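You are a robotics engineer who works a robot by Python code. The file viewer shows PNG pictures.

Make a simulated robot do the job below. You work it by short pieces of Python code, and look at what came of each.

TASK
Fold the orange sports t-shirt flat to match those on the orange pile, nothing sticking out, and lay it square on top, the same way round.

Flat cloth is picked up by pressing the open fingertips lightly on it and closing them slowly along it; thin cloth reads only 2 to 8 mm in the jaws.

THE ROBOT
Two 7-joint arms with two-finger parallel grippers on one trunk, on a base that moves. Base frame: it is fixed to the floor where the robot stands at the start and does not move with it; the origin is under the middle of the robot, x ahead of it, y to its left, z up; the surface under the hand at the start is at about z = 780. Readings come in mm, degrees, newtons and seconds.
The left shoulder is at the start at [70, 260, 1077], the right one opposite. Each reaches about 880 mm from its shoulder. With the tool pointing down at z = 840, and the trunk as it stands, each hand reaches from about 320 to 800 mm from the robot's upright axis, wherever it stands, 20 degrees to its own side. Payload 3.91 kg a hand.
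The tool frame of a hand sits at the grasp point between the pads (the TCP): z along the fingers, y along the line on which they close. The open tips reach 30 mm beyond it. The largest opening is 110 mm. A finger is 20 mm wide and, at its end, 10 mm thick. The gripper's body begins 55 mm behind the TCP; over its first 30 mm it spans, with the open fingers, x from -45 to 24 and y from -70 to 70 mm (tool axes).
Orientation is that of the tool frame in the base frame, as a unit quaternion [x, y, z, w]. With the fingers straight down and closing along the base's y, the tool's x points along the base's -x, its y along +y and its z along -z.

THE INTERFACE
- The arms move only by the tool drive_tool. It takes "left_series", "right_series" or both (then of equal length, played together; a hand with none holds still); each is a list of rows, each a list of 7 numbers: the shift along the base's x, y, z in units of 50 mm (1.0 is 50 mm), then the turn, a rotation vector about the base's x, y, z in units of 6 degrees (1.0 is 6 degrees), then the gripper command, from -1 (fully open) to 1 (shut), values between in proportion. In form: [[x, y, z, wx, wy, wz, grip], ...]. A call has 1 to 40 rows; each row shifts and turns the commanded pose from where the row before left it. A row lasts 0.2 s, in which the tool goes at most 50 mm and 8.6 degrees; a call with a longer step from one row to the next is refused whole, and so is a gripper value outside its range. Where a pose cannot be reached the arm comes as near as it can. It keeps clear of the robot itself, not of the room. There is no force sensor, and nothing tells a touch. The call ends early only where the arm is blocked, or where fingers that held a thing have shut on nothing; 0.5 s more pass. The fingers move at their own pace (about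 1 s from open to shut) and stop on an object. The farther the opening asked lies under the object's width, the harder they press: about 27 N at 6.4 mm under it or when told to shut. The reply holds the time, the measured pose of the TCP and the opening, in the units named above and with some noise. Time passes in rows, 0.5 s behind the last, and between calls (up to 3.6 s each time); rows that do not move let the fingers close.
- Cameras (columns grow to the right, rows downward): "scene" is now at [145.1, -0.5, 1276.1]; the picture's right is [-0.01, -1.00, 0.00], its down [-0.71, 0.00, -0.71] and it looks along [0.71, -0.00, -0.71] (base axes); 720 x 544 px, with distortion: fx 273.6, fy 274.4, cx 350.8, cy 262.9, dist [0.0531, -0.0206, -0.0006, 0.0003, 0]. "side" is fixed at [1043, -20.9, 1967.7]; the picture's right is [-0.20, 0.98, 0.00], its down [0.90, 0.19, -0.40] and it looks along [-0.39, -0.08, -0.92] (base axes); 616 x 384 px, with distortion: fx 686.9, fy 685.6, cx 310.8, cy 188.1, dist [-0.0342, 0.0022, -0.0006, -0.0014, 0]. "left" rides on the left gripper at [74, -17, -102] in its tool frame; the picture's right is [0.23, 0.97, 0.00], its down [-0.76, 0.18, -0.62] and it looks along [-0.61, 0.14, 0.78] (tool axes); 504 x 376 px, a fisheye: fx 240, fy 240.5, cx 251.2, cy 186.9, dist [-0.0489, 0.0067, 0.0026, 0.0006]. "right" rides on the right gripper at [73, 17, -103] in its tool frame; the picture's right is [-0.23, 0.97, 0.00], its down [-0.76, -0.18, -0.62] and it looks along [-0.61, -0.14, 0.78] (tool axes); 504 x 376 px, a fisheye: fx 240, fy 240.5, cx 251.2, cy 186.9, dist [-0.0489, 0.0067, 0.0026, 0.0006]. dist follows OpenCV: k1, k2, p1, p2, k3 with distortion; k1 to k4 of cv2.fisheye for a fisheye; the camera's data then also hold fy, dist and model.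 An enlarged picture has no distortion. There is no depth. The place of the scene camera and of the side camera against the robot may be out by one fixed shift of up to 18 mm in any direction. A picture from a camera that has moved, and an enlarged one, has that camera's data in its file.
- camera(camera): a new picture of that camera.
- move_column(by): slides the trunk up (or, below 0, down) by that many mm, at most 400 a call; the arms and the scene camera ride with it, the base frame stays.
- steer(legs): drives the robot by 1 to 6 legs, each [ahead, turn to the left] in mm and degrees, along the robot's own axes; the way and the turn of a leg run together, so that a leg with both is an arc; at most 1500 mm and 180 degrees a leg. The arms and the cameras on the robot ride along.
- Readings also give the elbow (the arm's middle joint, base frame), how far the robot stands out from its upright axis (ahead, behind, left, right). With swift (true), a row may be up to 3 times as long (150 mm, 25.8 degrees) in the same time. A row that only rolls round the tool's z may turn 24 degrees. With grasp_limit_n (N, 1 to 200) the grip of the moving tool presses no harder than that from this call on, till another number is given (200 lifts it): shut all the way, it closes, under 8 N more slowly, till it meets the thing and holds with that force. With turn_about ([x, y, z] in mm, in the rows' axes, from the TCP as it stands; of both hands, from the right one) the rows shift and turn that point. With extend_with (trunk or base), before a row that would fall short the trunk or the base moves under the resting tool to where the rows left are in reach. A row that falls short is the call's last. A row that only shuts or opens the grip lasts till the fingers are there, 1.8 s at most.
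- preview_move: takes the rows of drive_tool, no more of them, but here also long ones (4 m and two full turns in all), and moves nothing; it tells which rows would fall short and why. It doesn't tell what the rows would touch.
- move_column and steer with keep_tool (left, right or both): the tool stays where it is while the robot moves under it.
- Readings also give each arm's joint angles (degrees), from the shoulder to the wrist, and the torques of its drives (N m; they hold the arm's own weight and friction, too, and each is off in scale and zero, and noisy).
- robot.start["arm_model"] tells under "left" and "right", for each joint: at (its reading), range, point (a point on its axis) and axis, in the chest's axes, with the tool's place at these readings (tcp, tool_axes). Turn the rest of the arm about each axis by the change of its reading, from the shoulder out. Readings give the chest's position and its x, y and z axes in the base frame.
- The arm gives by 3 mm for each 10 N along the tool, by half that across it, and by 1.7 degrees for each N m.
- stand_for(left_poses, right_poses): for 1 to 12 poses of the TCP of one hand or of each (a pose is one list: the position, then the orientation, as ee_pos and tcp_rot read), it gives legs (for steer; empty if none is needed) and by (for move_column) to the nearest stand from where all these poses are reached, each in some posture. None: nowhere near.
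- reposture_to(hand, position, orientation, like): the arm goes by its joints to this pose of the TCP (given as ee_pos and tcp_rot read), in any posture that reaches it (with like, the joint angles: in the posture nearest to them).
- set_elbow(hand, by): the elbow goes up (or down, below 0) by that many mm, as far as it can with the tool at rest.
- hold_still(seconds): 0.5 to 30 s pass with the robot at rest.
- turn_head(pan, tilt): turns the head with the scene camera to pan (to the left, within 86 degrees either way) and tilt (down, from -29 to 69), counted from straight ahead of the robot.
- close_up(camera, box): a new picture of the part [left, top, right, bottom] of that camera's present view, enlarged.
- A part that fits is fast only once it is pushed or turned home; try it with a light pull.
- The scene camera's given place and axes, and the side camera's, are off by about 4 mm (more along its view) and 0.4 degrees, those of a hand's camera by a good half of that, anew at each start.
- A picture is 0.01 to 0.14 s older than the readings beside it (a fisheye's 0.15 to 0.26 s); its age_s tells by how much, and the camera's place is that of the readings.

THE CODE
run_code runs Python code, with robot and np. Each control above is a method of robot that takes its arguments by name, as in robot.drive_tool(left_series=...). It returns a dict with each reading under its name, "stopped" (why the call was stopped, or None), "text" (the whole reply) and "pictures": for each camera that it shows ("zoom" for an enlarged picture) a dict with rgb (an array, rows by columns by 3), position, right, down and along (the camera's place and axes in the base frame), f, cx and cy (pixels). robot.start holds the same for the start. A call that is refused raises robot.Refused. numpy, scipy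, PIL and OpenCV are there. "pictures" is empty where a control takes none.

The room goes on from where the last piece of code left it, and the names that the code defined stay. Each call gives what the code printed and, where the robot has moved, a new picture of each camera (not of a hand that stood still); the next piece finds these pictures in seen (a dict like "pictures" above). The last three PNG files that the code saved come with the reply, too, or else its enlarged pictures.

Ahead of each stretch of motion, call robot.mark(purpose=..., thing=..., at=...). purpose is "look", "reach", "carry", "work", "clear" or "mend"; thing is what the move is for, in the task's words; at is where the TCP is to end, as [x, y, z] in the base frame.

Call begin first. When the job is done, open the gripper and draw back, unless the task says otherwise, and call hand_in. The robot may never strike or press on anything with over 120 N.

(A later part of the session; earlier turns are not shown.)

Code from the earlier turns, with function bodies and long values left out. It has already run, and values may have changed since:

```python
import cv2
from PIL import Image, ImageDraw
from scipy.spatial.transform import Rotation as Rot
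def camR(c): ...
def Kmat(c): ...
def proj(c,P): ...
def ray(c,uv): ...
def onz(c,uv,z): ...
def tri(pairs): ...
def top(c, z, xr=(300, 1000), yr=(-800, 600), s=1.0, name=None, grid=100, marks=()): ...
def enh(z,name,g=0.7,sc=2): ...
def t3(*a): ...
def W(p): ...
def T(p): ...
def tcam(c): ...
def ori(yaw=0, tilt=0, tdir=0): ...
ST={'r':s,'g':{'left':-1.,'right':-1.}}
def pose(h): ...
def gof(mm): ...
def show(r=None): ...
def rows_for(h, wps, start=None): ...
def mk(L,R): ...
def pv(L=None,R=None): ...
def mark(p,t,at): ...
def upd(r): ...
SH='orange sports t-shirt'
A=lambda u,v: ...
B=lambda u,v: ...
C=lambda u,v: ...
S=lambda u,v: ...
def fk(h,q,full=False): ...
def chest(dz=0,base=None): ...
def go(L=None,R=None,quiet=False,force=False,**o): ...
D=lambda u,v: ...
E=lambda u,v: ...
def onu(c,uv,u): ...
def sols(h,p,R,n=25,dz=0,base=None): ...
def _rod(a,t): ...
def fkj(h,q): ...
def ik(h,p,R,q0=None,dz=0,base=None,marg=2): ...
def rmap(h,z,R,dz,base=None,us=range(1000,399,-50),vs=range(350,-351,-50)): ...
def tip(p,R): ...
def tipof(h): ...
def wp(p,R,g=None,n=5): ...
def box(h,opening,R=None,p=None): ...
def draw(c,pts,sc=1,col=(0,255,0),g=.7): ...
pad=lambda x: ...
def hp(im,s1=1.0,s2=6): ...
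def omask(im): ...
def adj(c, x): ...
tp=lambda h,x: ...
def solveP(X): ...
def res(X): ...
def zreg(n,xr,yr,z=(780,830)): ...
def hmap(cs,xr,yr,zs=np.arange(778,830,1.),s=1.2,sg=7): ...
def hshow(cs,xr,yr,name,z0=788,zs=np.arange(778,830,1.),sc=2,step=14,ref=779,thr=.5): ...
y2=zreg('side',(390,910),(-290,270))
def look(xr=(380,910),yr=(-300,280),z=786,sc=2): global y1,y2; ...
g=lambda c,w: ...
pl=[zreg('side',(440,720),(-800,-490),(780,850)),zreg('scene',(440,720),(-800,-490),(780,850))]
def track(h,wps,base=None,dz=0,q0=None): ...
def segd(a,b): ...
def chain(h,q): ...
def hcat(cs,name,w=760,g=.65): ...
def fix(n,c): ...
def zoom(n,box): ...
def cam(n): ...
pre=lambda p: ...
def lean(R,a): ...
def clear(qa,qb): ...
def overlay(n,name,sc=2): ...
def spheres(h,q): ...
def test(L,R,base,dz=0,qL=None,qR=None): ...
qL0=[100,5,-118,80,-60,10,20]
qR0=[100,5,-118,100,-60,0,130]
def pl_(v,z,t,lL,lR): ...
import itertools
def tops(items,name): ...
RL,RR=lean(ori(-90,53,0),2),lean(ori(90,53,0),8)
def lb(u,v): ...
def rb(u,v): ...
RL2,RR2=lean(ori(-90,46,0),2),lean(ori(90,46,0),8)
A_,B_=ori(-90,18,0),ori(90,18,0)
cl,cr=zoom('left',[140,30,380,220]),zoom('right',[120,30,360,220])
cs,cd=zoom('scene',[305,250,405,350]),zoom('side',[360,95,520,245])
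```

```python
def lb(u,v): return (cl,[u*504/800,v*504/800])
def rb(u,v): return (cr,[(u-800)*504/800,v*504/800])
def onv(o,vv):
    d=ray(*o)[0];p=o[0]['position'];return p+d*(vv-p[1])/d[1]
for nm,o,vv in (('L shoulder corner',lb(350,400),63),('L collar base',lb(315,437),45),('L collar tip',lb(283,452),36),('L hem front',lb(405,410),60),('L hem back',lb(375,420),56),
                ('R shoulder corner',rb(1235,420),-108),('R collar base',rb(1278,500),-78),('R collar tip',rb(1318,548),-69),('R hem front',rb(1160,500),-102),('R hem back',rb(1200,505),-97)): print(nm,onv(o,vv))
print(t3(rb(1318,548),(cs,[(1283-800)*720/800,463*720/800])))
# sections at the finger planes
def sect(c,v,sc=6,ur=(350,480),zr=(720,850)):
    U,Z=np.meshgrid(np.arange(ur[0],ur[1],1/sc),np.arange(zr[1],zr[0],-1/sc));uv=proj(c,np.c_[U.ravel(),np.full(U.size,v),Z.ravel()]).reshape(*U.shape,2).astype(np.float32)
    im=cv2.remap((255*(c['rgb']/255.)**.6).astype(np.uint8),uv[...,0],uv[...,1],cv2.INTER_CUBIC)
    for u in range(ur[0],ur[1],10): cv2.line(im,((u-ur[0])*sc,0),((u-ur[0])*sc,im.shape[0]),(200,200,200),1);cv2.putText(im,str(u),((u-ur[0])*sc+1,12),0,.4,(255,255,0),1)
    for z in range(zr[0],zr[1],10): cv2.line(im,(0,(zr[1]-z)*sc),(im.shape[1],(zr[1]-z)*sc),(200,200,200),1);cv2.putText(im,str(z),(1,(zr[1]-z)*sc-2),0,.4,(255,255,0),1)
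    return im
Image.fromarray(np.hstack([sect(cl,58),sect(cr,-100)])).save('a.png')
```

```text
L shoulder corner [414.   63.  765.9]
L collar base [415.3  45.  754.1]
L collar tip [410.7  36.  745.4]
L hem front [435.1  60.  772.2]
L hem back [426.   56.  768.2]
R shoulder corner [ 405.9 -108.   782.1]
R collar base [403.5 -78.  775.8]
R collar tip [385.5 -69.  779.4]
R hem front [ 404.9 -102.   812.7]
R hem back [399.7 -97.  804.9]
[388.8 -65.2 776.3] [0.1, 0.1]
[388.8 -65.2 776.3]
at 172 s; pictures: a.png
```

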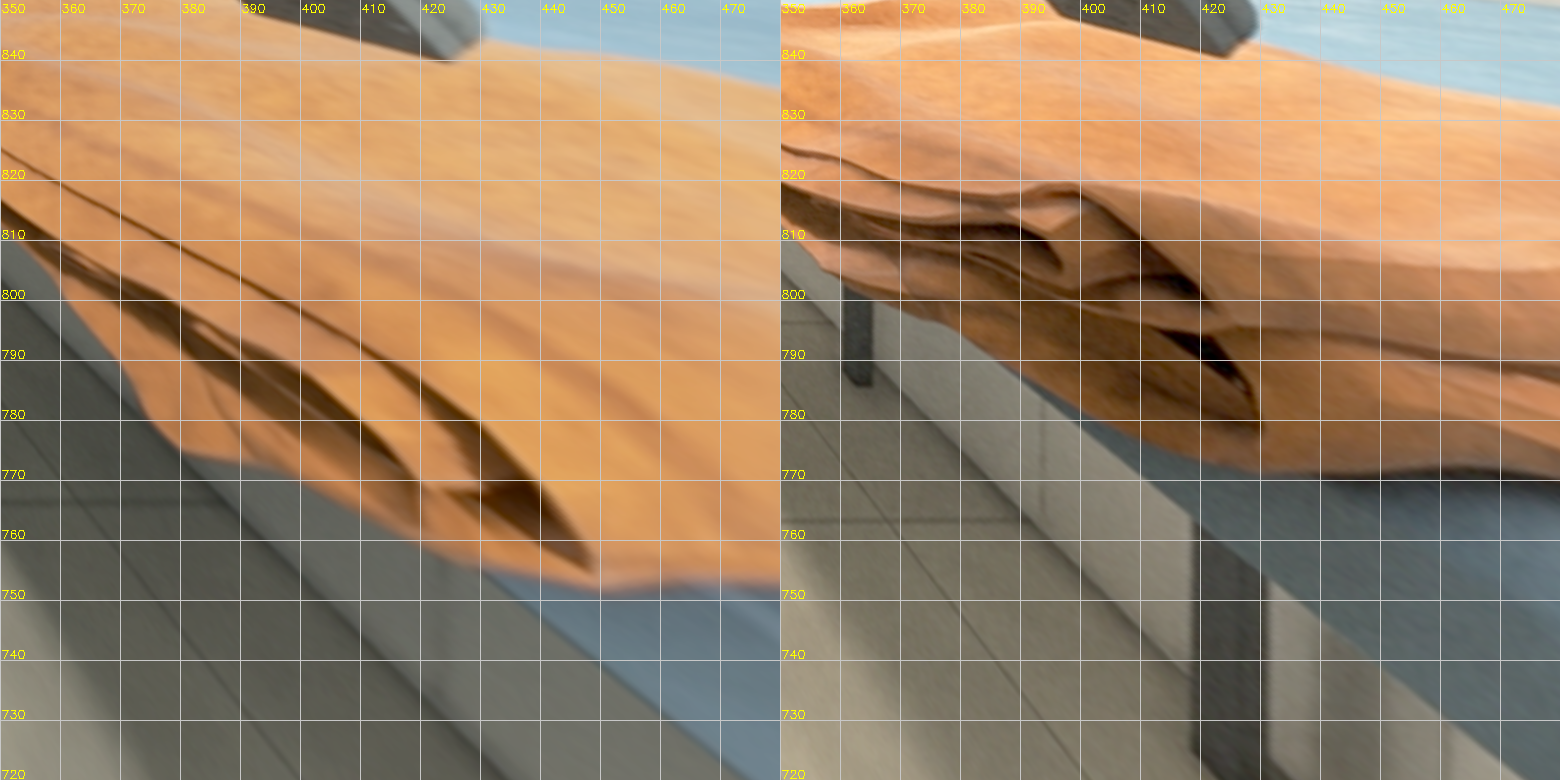

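```python
cd2=zoom('side',[370,112,500,165]);enh(cd2,'b.png',.6,2.4)
def epi(o,c,vs,im,sc,col):
    for vv in vs:
        p=onv(o,vv);q=proj(c,p)[0]*sc;cv2.circle(im,(int(q[0]),int(q[1])),2,col,-1);cv2.putText(im,'%d'%vv,(int(q[0])+3,int(q[1])),0,.35,col,1)
im=np.array(Image.open('b.png'))
epi(lb(405,410),cd2,range(55,86,5),im,2.4,(255,255,255));epi(lb(350,400),cd2,range(55,86,5),im,2.4,(0,255,0));epi(lb(283,452),cd2,range(30,66,5),im,2.4,(0,255,255))
epi(rb(1160,500),cd2,range(-115,-85,5),im,2.4,(255,255,255));epi(rb(1235,420),cd2,range(-120,-90,5),im,2.4,(0,255,0))
Image.fromarray(im).save('b.png')
print(cl['position'],cr['position'])
for vv in (66,70,74): print(onv(lb(405,410),vv),onv(lb(350,400),vv),onv(lb(283,452),vv-26))
xr,yr=(360,660),(-140,110)
hshow([zreg('side',xr,yr),zreg('scene',xr,yr),zreg('left',xr,yr),zreg('right',xr,yr)],xr,yr,'a.png',797,zs=np.arange(770,840,1.),sc=3.6,step=9);
```

```text
[276.7 127.4 874.8] [ 285.2 -182.1  870.1]
[421.   66.  781.3] [407.6  66.  771. ] [404.9  40.  751.1]
[411.6  70.  787.4] [399.1  70.  777.7] [399.   44.  756.7]
[402.2  74.  793.5] [390.6  74.  784.5] [393.1  48.  762.4]
at 172 s; pictures: b.png, a.png
```

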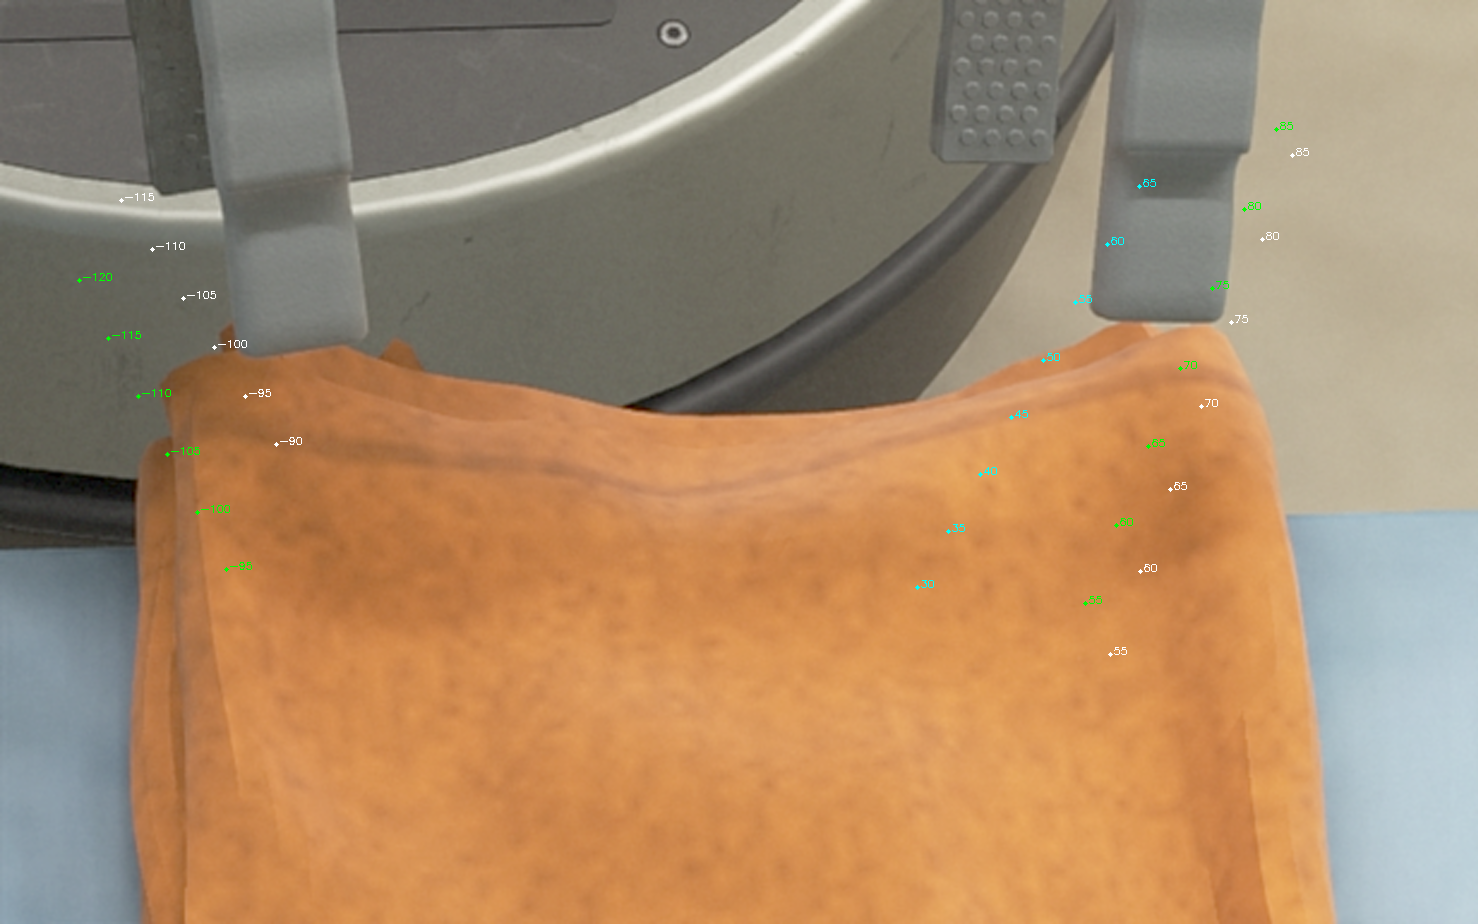

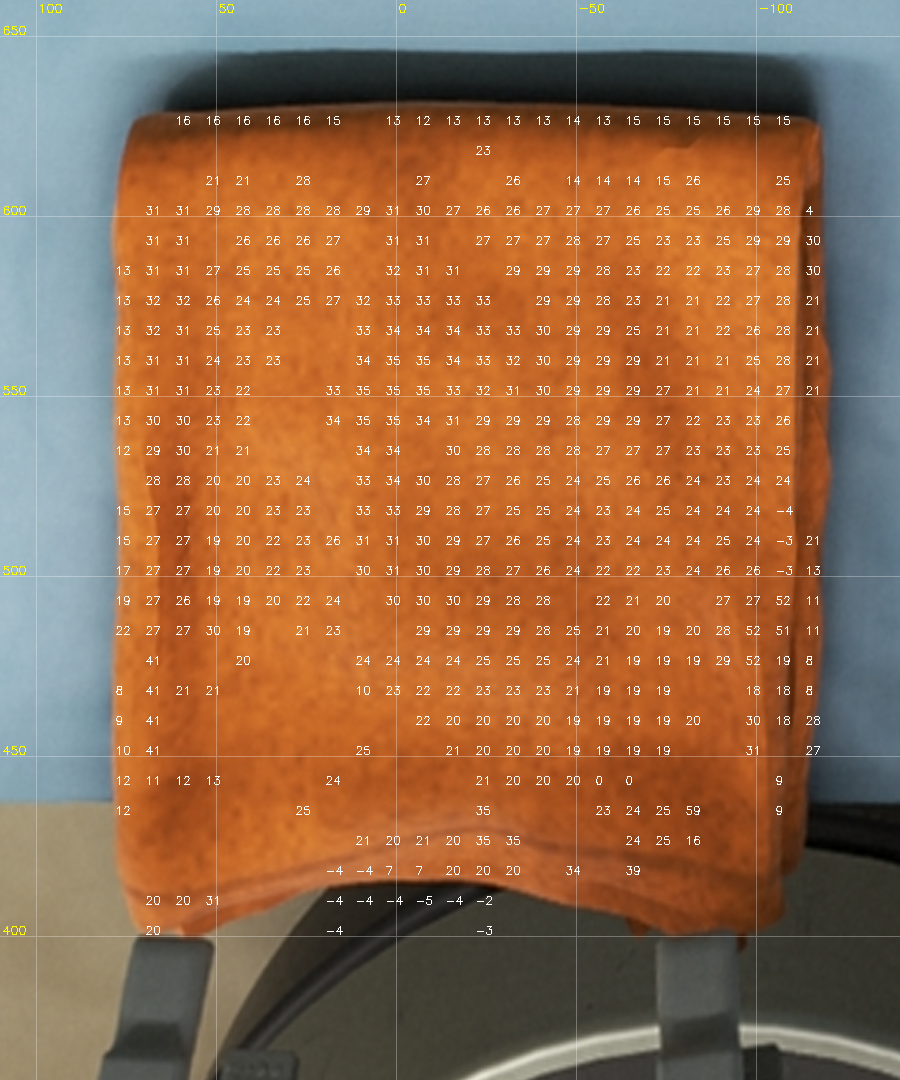

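```python
RL,RR=lean(ori(-90,53,0),2),lean(ori(90,53,0),8)
mark('reach',SH,[433,56,848])
r=go([wp([400,56,780],RL,None,2),wp([456,56,780],RL,None,4),wp([453,56,805],RL,None,3),wp([457,56,830],RL,None,3)],
     [wp([400,-90,780],RR,None,2),wp([456,-90,780],RR,None,4),wp([455,-90,805],RR,None,3),wp([457,-90,830],RR,None,3)])
hcat([zoom('left',[90,40,300,220]),zoom('right',[200,40,420,220])],'b.png',w=800,g=.55)
```

```text
left [433.   57.1 848.8] z [0.8, -0.04, -0.6] y [0.6, -0.0, 0.8] open 109.5 q [82.9, 7.2, -119.2, 97.0, -54.3, -63.4, 83.3]
right [433.2 -94.8 847.3] z [0.79, 0.14, -0.59] y [-0.6, -0.0, -0.8] open 110.0 q [80.3, 19.6, -119.0, 103.0, -25.2, -63.7, 52.7]
t 174.6 base [-166.7   -7.7] 0.3 chest z 1217.0 stopped None
at 175 s; pictures: scene, right, left, side, b.png
```

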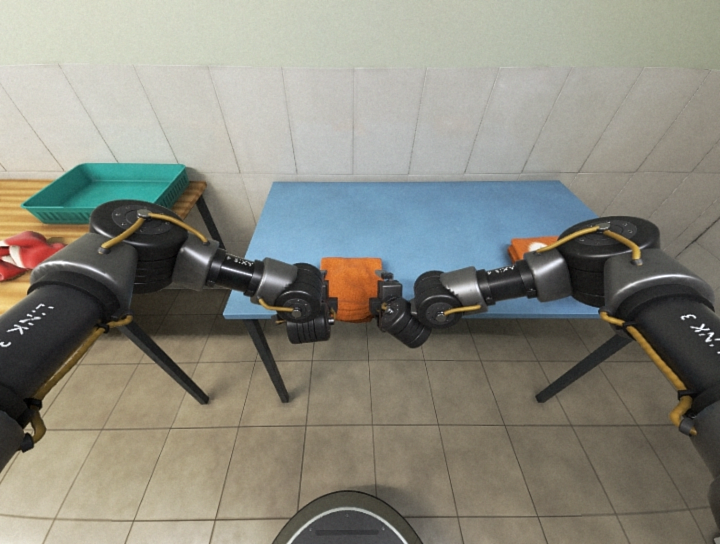

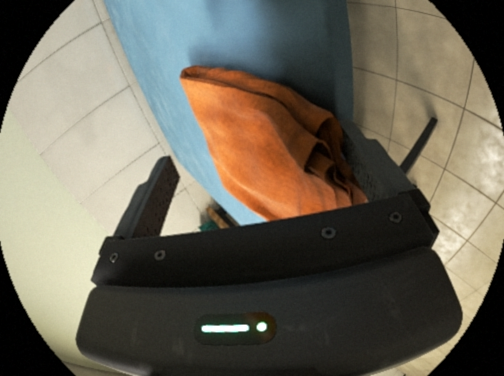

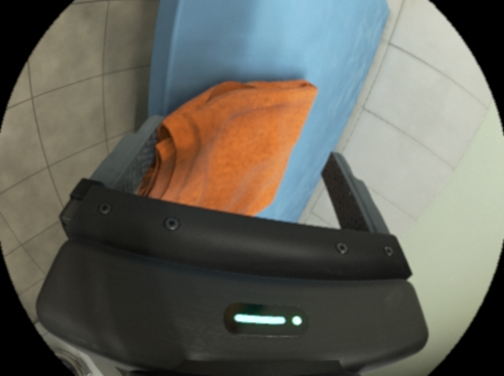

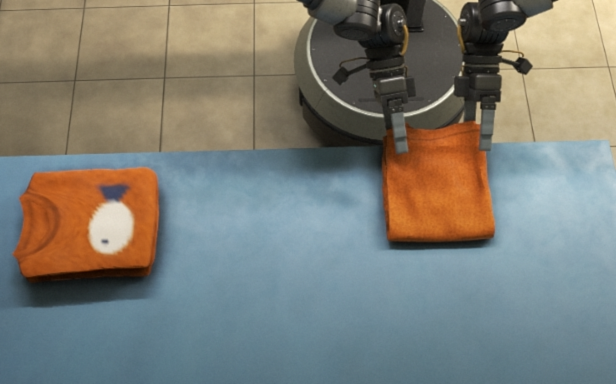

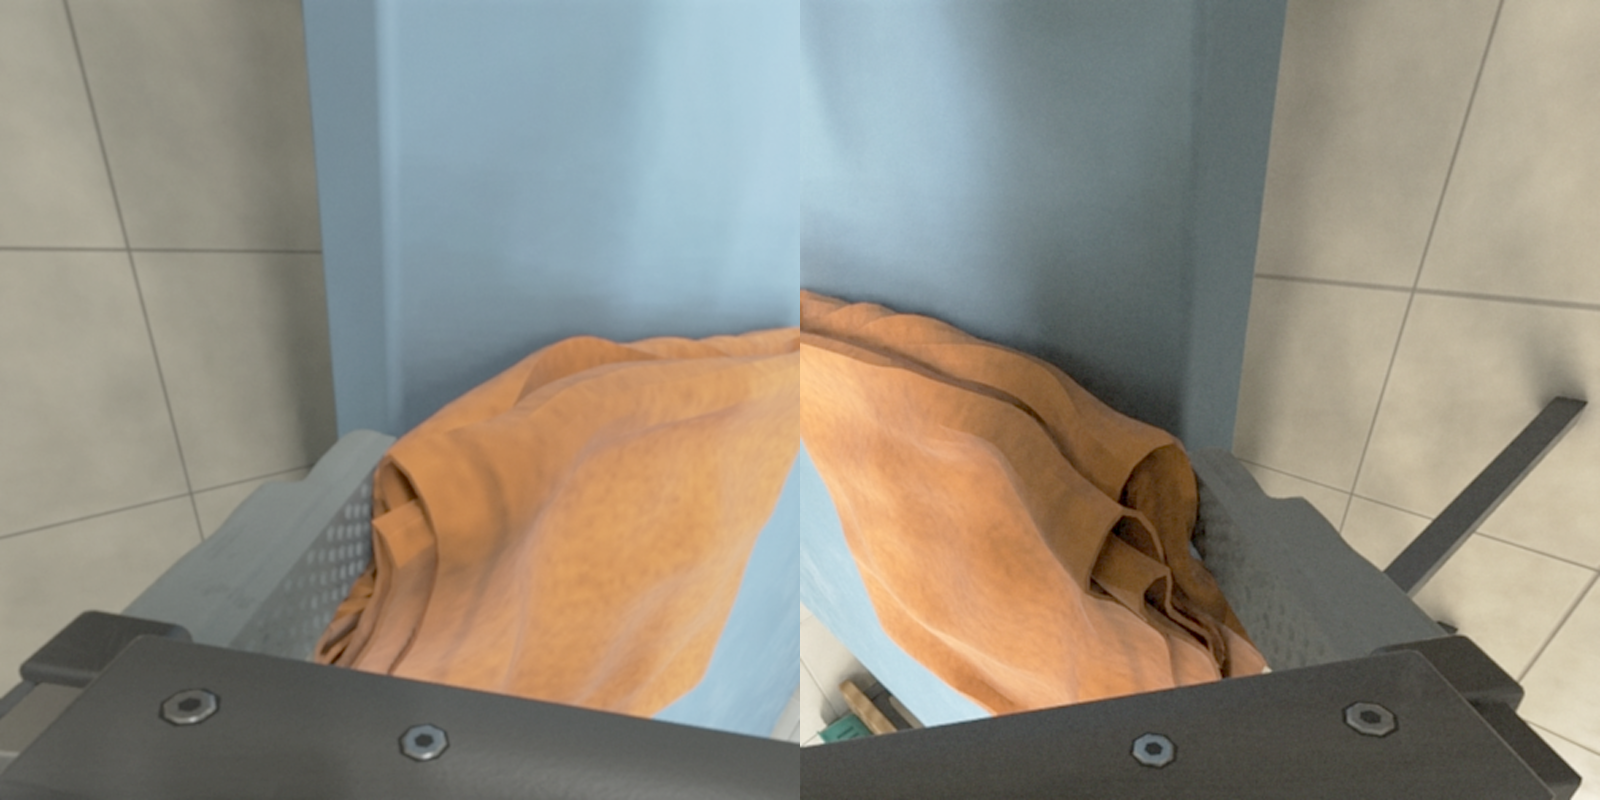

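```python
r=go([wp([459,56,834],RL,None,1),wp([467,56,834],RL,None,2),wp([437,56,795],RL,1,8),(None,None,1,1)],
     [wp([459,-90,834],RR,None,1),wp([467,-90,834],RR,None,2),wp([437,-90,795],RR,1,8),(None,None,1,1)])
hcat([zoom('left',[160,80,320,220]),zoom('right',[180,80,340,220])],'b.png',w=800,g=.5)
hcat([zoom('side',[360,95,520,245]),zoom('scene',[305,250,405,350])],'a.png')
```

```text
left [413.5  56.8 812.6] z [0.8, -0.03, -0.6] y [0.6, -0.0, 0.8] open 8.1 q [79.5, 5.9, -122.7, 96.1, -50.7, -66.8, 83.2]
right [413.1 -94.1 813.2] z [0.79, 0.14, -0.59] y [-0.6, 0.0, -0.8] open 7.3 q [78.8, 17.5, -126.0, 102.5, -16.2, -66.3, 50.8]
t 178.7 base [-166.7   -7.7] 0.3 chest z 1215.9 stopped None
at 179 s; pictures: scene, right, left, side, b.png, a.png
```

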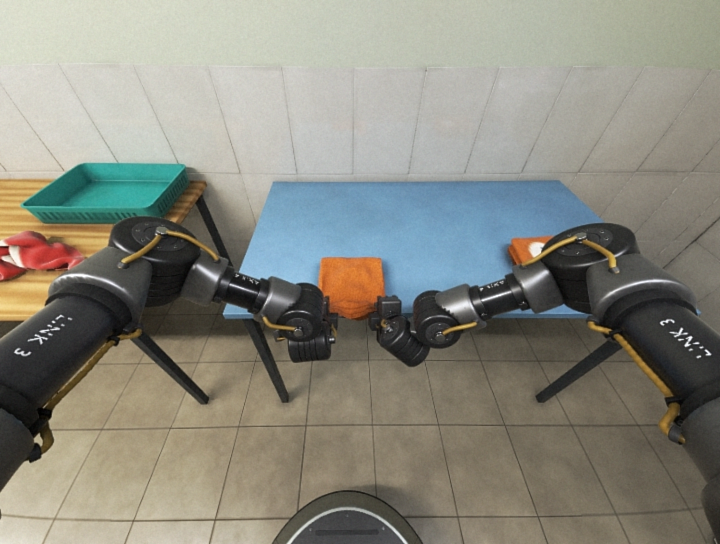

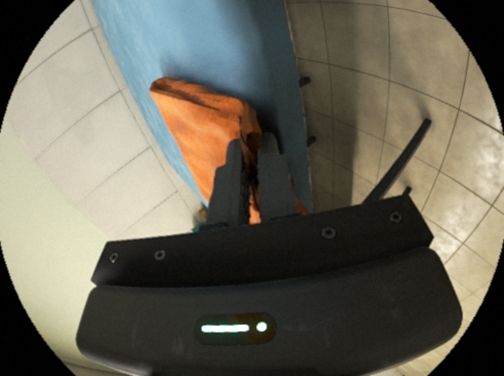

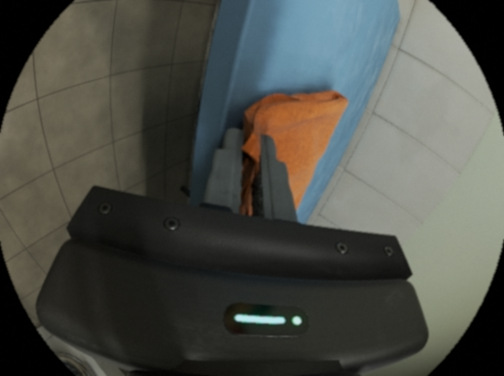

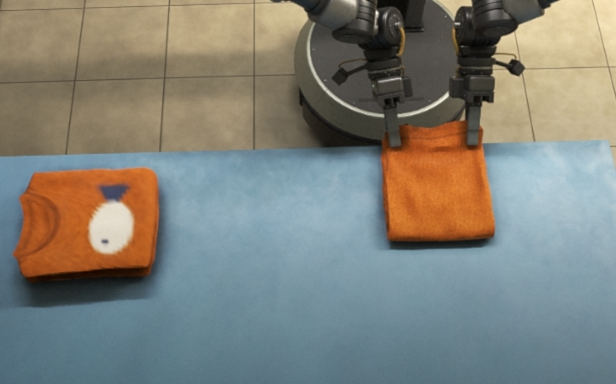

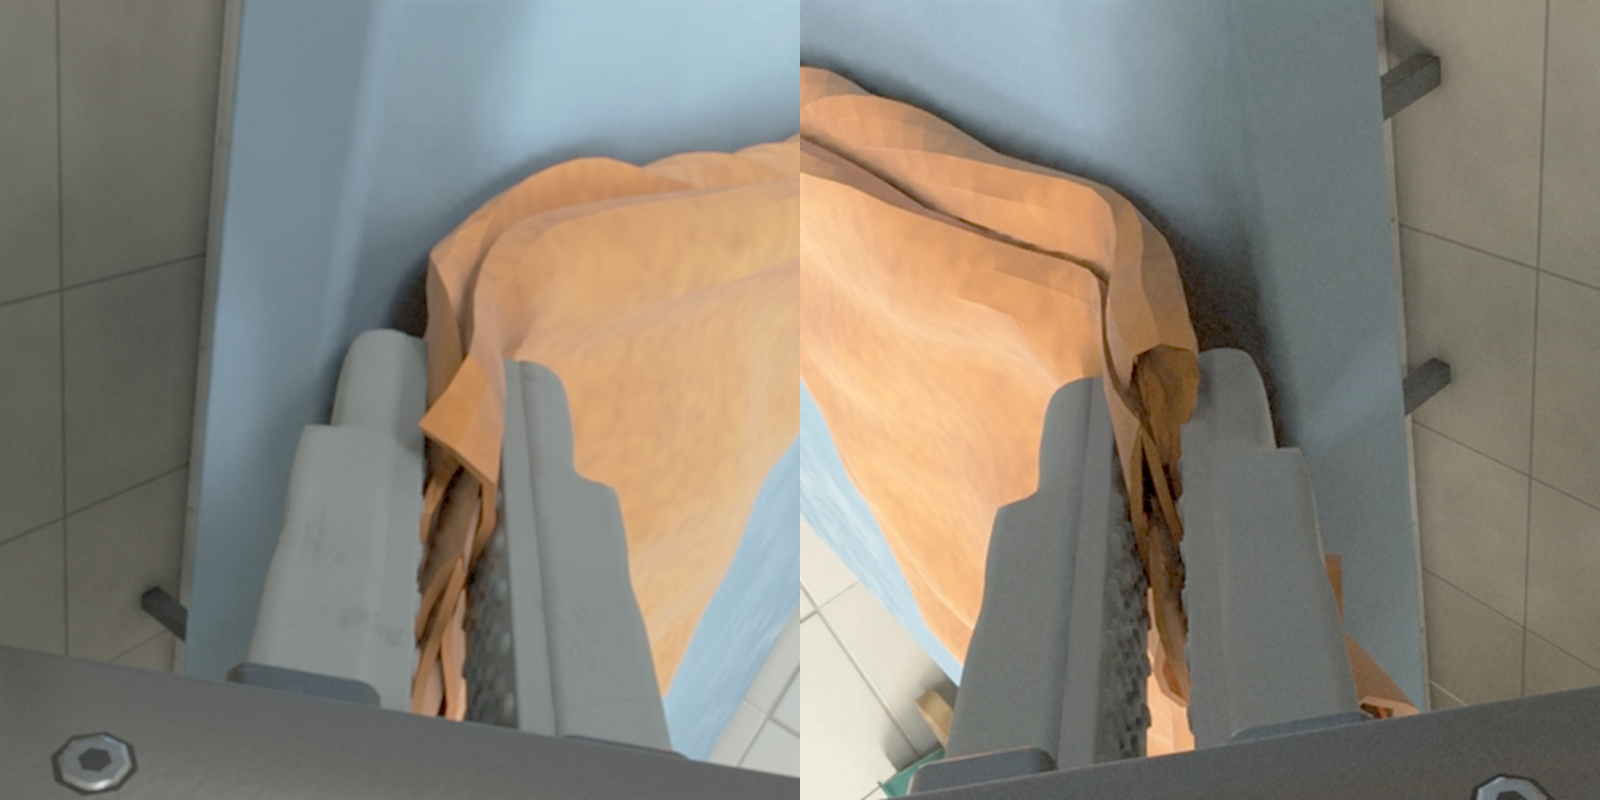

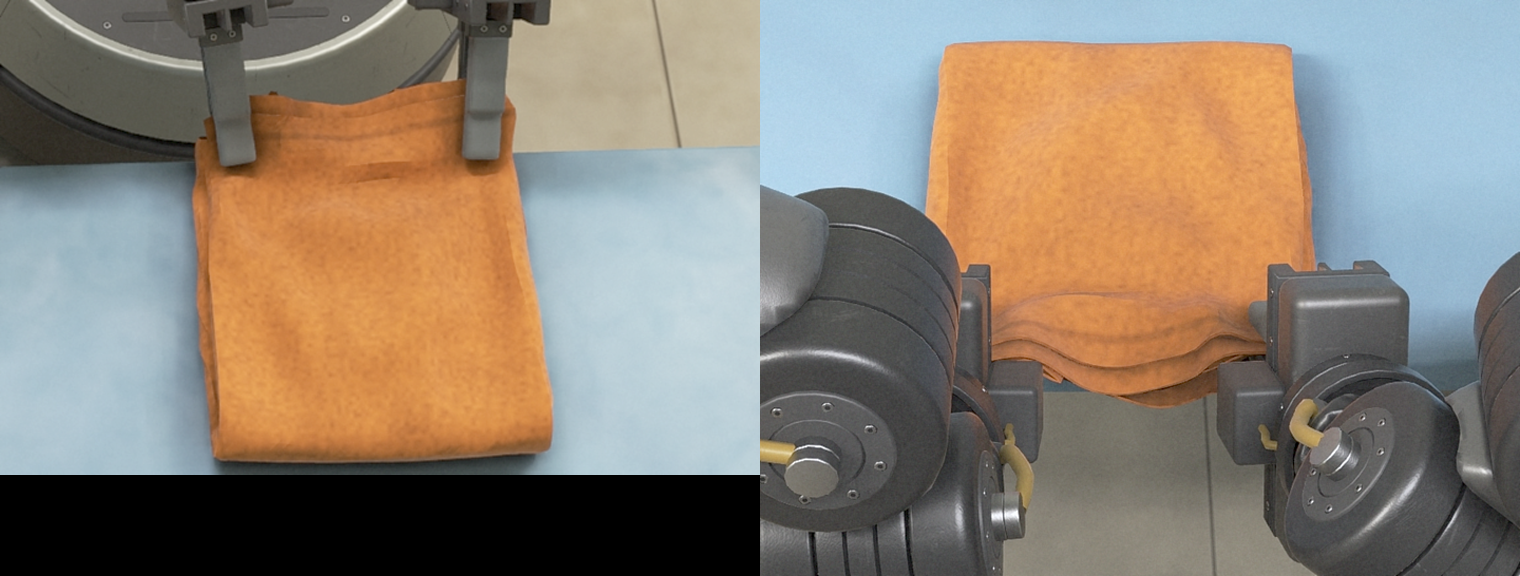

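```python
def lay(v,z,t,uc=593,yaw=1.8,sep=148,g=None,n=3):
    Ry=Rot.from_euler('z',yaw,degrees=True);c=np.array([uc,-717,0])
    f=lambda du:c+Ry.apply([du,v+717,z])
    return wp(f(sep/2),Ry*lean(ori(-180,t,90),2),g,n),wp(f(-sep/2),Ry*lean(ori(0,t,90),8),g,n)
out=[]
for tf in (30,40):
  PP=[(-520,1075,12),(-525,1040,15),(-590,990,20),(-660,925,25),(-717,853,tf),(-760,865,tf-5)]
  Ls,Rs=zip(*[lay(*p) for p in PP])
  for dz in (0,-60):
    for hd_,u0,v0 in itertools.product((-50,-55,-60,-65,-70),(230,260,290),(-310,-340,-370,-400,-430)):
        a,b_,c,_,_=test(Ls,Rs,(u0,v0,hd_),dz,qL0,qR0);out.append((round(max(a,b_)),tf,dz,hd_,u0,v0,round(a),round(b_),round(c)))
for tf in (30,40):
    for o_ in sorted([o_ for o_ in out if o_[1]==tf])[:10]:print(o_)
```

```text
(0, 30, -60, -70, 230, -340, 0, 0, 49)
(0, 30, -60, -70, 260, -340, 0, 0, 55)
(0, 30, -60, -70, 260, -310, 0, 0, 39)
(0, 30, -60, -70, 290, -340, 0, 0, 59)
(0, 30, -60, -70, 290, -310, 0, 0, 47)
(0, 30, -60, -65, 230, -400, 0, 0, 59)
(0, 30, -60, -65, 230, -370, 0, 0, 52)
(0, 30, -60, -65, 230, -340, 0, 0, 36)
(0, 30, -60, -65, 260, -370, 0, 0, 58)
(0, 30, -60, -65, 260, -340, 0, 0, 44)
(1, 40, -60, -60, 230, -430, 1, 0, 37)
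(4, 40, -60, -65, 230, -400, 4, 0, 38)
(5, 40, -60, -65, 290, -370, 5, 0, 33)
(7, 40, -60, -60, 290, -400, 4, 7, 31)
(8, 40, -60, -70, 230, -370, 8, 3, 39)
(8, 40, -60, -60, 260, -400, 8, 0, 33)
(9, 40, -60, -70, 260, -370, 9, 0, 37)
(9, 40, -60, -70, 290, -340, 9, 0, 36)
(10, 40, 0, -65, 260, -370, 10, 0, 38)
(10, 40, 0, -60, 260, -400, 10, 0, 37)
at 179 s; pictures: none, as the robot has not moved
```

```python
PP=[(-520,1075,12),(-525,1040,15),(-590,990,20),(-660,925,25),(-717,853,33),(-760,865,27)]
Ls,Rs=zip(*[lay(*p) for p in PP]);out=[]
for hd_,u0,v0 in itertools.product((-58,-62,-66,-70),(225,250,275),(-340,-360,-380,-400,-420)):
    a,b_,c,_,_=test(Ls,Rs,(u0,v0,hd_),0,qL0,qR0)
    if max(a,b_)<2: out.append((hd_,u0,v0,round(c)))
print(out)
def virt(wps,base):
    b=ST['r']['robot x, y, heading'];B=T([b[0],b[1],0]);Q=Rot.from_euler('z',b[2]-13.4-base[2],degrees=True)
    return [(B+Q.apply(p-np.array([base[0],base[1],0])),Q*R,g,n) for p,R,g,n in wps]
def grip(u,z,t,n,vl=57,vr=-91): return wp([u,vl,z],lean(ori(-90,t,0),2),None,n),wp([u,vr,z],lean(ori(90,t,0),8),None,n)
UP=[grip(448,850,45,2),grip(485,925,32,2),grip(530,995,20,2),grip(520,1075,10,2)];UL,UR=map(list,zip(*UP))
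for base in ((250,-380,-64),(250,-370,-66),(260,-390,-62)):
    l,r_=virt(Ls,base),virt(Rs,base);l[0]=(*l[0][:3],12);r_[0]=(*r_[0][:3],12)
    print(base,l[0][0],r_[0][0]);pv(UL+l,UR+r_)
```

```text
[(-58, 225, -400, 50), (-58, 250, -380, 41), (-58, 250, -400, 52), (-58, 275, -380, 47), (-62, 225, -380, 49), (-62, 250, -360, 40), (-62, 250, -380, 52), (-62, 275, -360, 47), (-66, 225, -360, 49), (-66, 250, -340, 40), (-66, 250, -360, 51), (-66, 275, -340, 47), (-70, 250, -340, 51)]
(250, -380, -64) [ 141.7  301.2 1104.3] [  79.6  161.1 1104.1]
every row is in reach
(250, -370, -66) [ 139.9  307.7 1104.3] [  82.7  165.6 1104.1]
every row is in reach
(260, -390, -62) [ 138.8  286.  1104.3] [  71.8  148.2 1104.1]
left hand would fall short: row 20 (row 20: joint 4 at its end (1 is at the shoulder); short by 9.0 mm and 1.0 degrees; another posture of the arm reaches the last pose; with extend_with the robot looks for a place from which the rows are in reach)
at 179 s; pictures: scene, side
```

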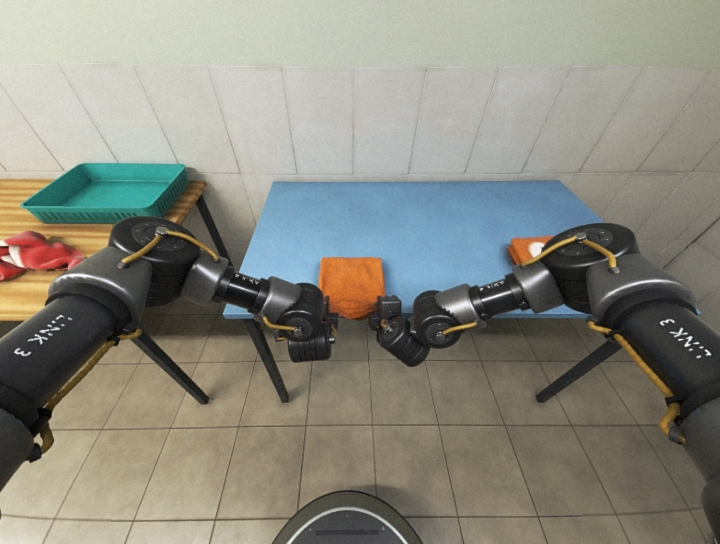

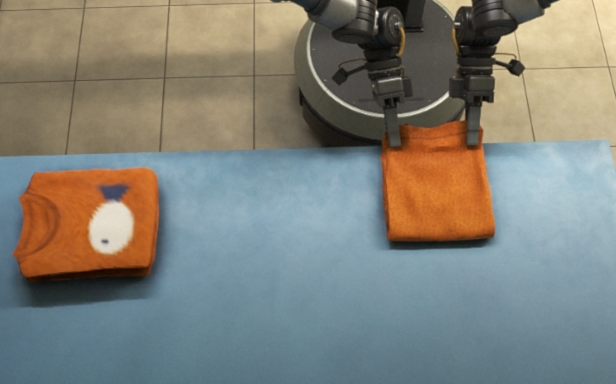

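```python
UP=[grip(448,850,45,4),grip(485,925,32,4),grip(530,995,20,4),grip(515,1070,8,4)];UL,UR=map(list,zip(*UP))
mark('carry',SH,[510,57,1100])
r=go(UL,UR)
hcat([zoom('scene',[295,150,415,270]),zoom('side',[365,110,545,280])],'a.png',w=800)
```

```text
left [ 510.1   57.9 1099.7] z [0.13, -0.04, -0.99] y [0.99, 0.01, 0.13] open 7.8 q [113.8, -6.6, -122.6, 46.9, -73.1, 36.2, 54.8]
right [ 510.2  -95.3 1099.4] z [0.14, 0.14, -0.98] y [-0.99, -0.0, -0.14] open 6.7 q [111.5, 3.3, -110.9, 53.9, -74.8, 27.7, 52.8]
t 183.4 base [-166.7   -7.7] 0.3 chest z 1216.8 stopped None
at 184 s; pictures: scene, right, left, side, a.png
```

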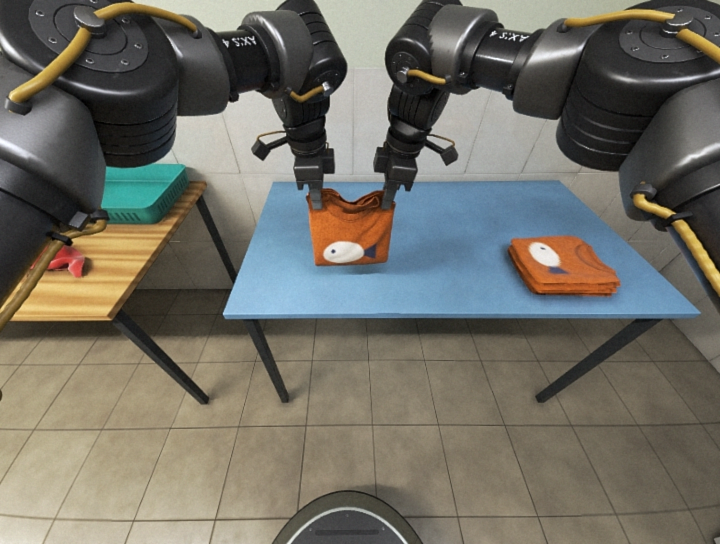

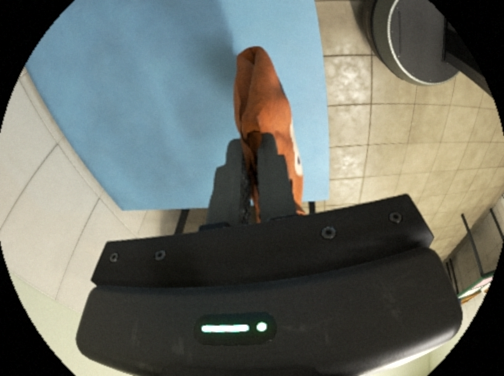

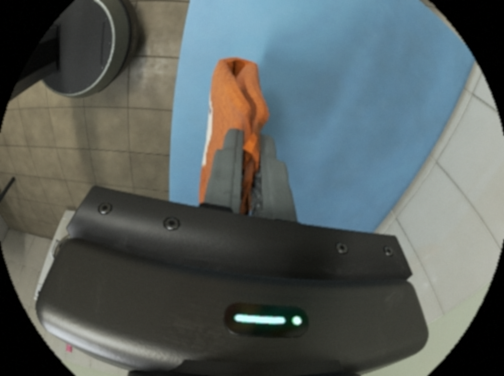

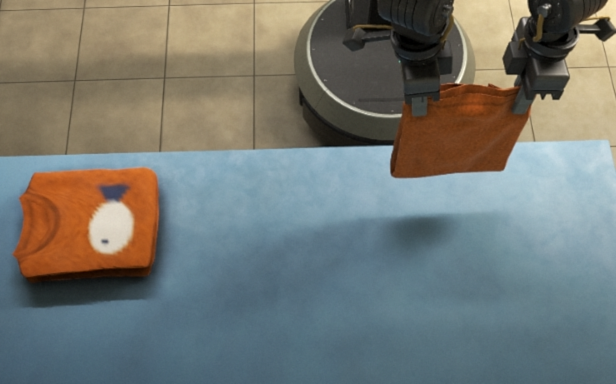

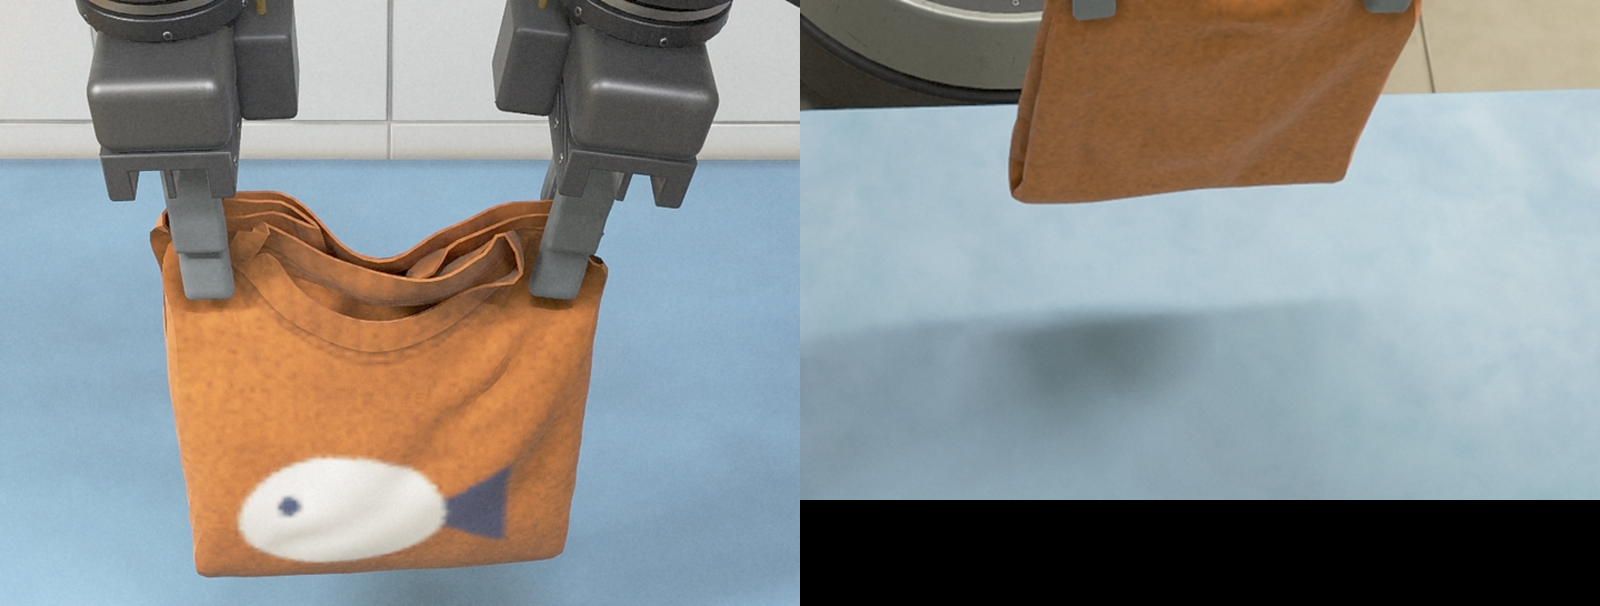

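```python
BS=(248,-368,-63)
l0,r0=lay(-520,1080,12,sep=154,n=16)
mark('carry',SH,[670,-525,1108])
r=go(virt([l0],BS),virt([r0],BS))
b=ST['r']['robot x, y, heading'];B=T([b[0],b[1],0]);d=np.array(BS[:2])-B[:2];ang=np.degrees(np.arctan2(d[1],d[0]))
legs=[[0,float(ang-(b[2]-13.4))],[float(np.linalg.norm(d)),0],[0,float(BS[2]-ang)]];print(legs)
upd(robot.steer(legs=legs))
```

```text
left [ 161.3  294.2 1108.8] z [-0.2, 0.05, -0.98] y [0.89, -0.42, -0.21] open 7.6 q [138.8, 44.7, -118.6, 140.8, -72.3, 38.8, 65.6]
right [  93.8  149.8 1109.1] z [-0.13, 0.21, -0.97] y [-0.89, 0.41, 0.21] open 6.7 q [116.7, -16.7, -81.2, 109.1, -66.5, 21.5, 161.3]
t 188.5 base [-166.7   -7.7] 0.3 chest z 1216.7 stopped None
[[0, -41.28579744924134], [549.3868223319864, 0], [0, -22.014202550758654]]
left [ 657.  -522.1 1108.9] z [-0.04, 0.21, -0.98] y [0.02, -0.98, -0.21] open 7.6 q [138.7, 44.7, -118.4, 140.8, -72.3, 38.9, 65.7]
right [ 498.1 -525.7 1108.8] z [0.13, 0.21, -0.97] y [-0.02, 0.98, 0.21] open 6.7 q [116.6, -16.7, -81.2, 109.1, -66.6, 21.4, 161.6]
t 195.3 base [ 241.9 -365.9] -63.4 chest z 1216.7 stopped None
at 195 s; pictures: scene, right, left, side
```

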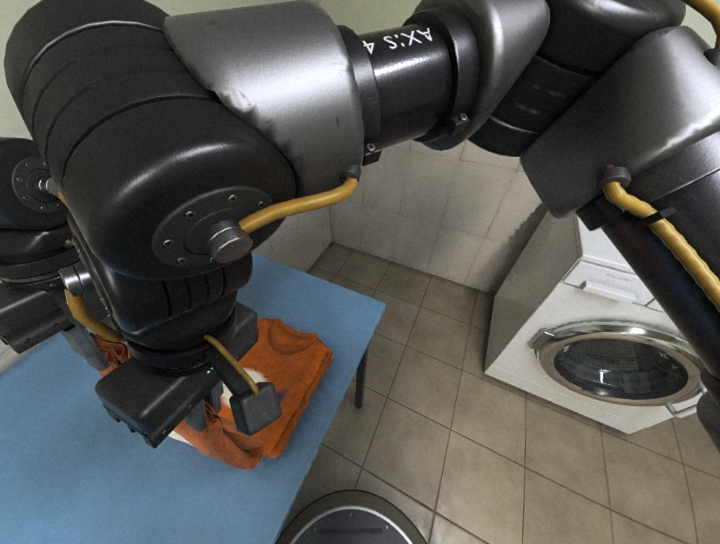

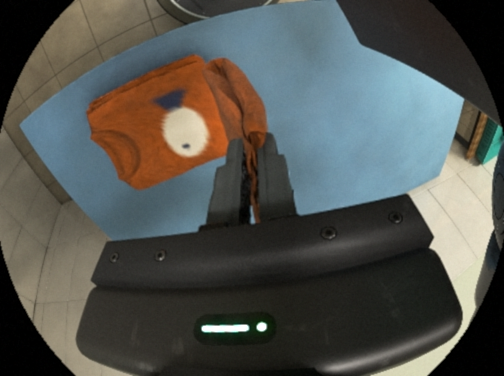

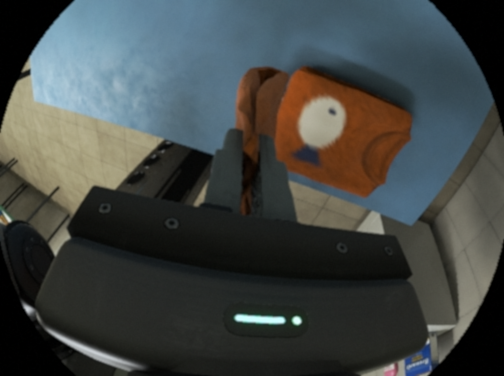

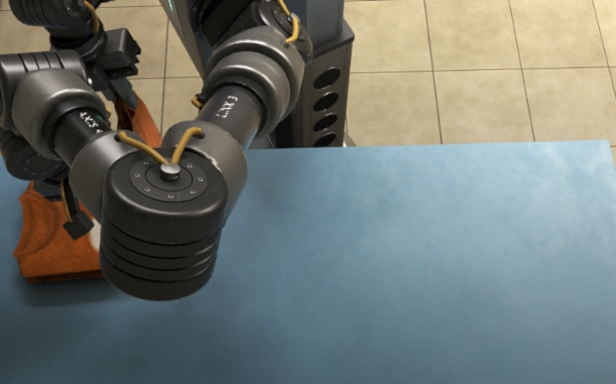

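```python
xr,yr=(440,730),(-810,-460)
hl,hr=zoom('left',[225,55,425,205]),zoom('right',[75,45,285,200])
hcat([hl,hr],'b.png',w=800,g=.6)
tops([(hl,839,xr,yr,2.2),(hr,839,xr,yr,2.2)],'a.png')
PILE=dict(hl=hl,hr=hr,side=pl[0])
```

```text
at 198 s; pictures: b.png, a.png
```

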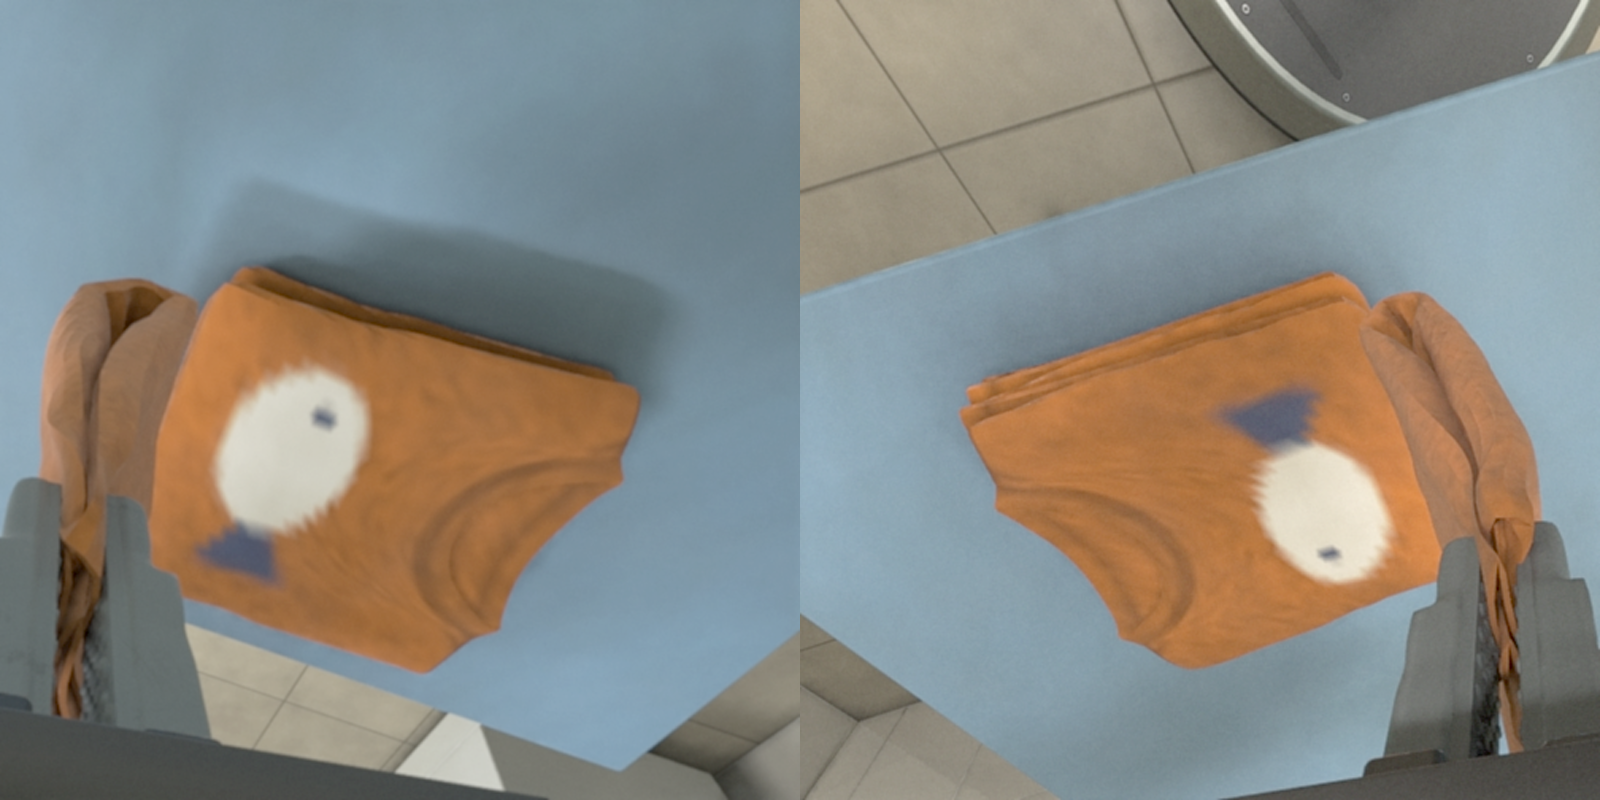

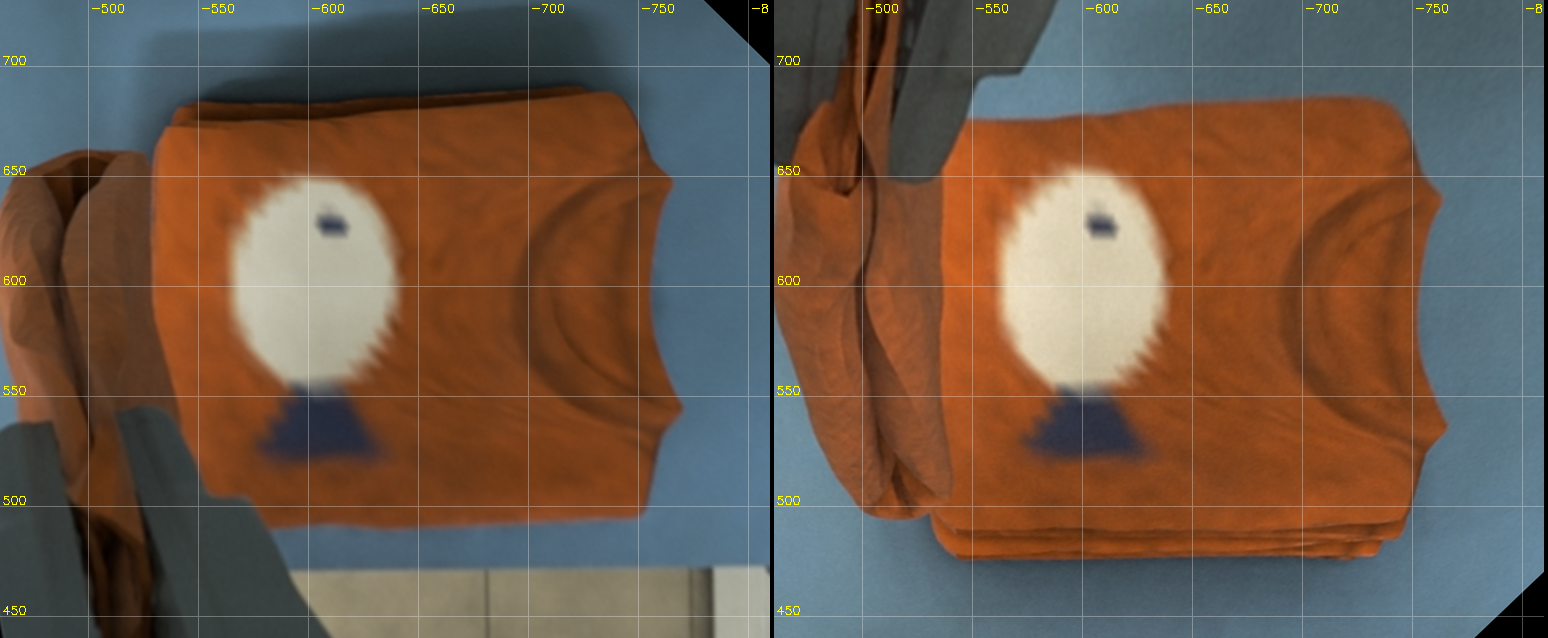

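```python
PP=[(-531,1045,15,3),(-562,1022,18,3),(-615,997,21,3),(-662,953,25,3),(-697,900,29,3)]
Ls,Rs=map(list,zip(*[lay(v,z,t,uc=591,sep=154,n=n) for v,z,t,n in PP]))
mark('carry',SH,[668,-730,880])
r=go(Ls,Rs)
hl,hr=cam('left'),cam('right')
hcat([zreg('left',(470,700),(-790,-490),(780,880)),zreg('right',(470,700),(-790,-490),(780,880))],'b.png',w=800,g=.6)
```

```text
left [ 669.8 -709.3  925.9] z [-0.05, 0.48, -0.88] y [0.03, -0.88, -0.48] open 7.6 q [104.1, 10.5, -134.0, 81.3, -73.6, 40.4, 36.5]
right [ 510.4 -714.9  926.1] z [0.13, 0.48, -0.87] y [-0.03, 0.88, 0.48] open 6.7 q [91.6, -0.5, -104.7, 85.5, -55.8, 25.9, 117.8]
t 201.9 base [ 241.9 -365.8] -63.4 chest z 1218.0 stopped None
at 202 s; pictures: scene, right, left, side, b.png
```

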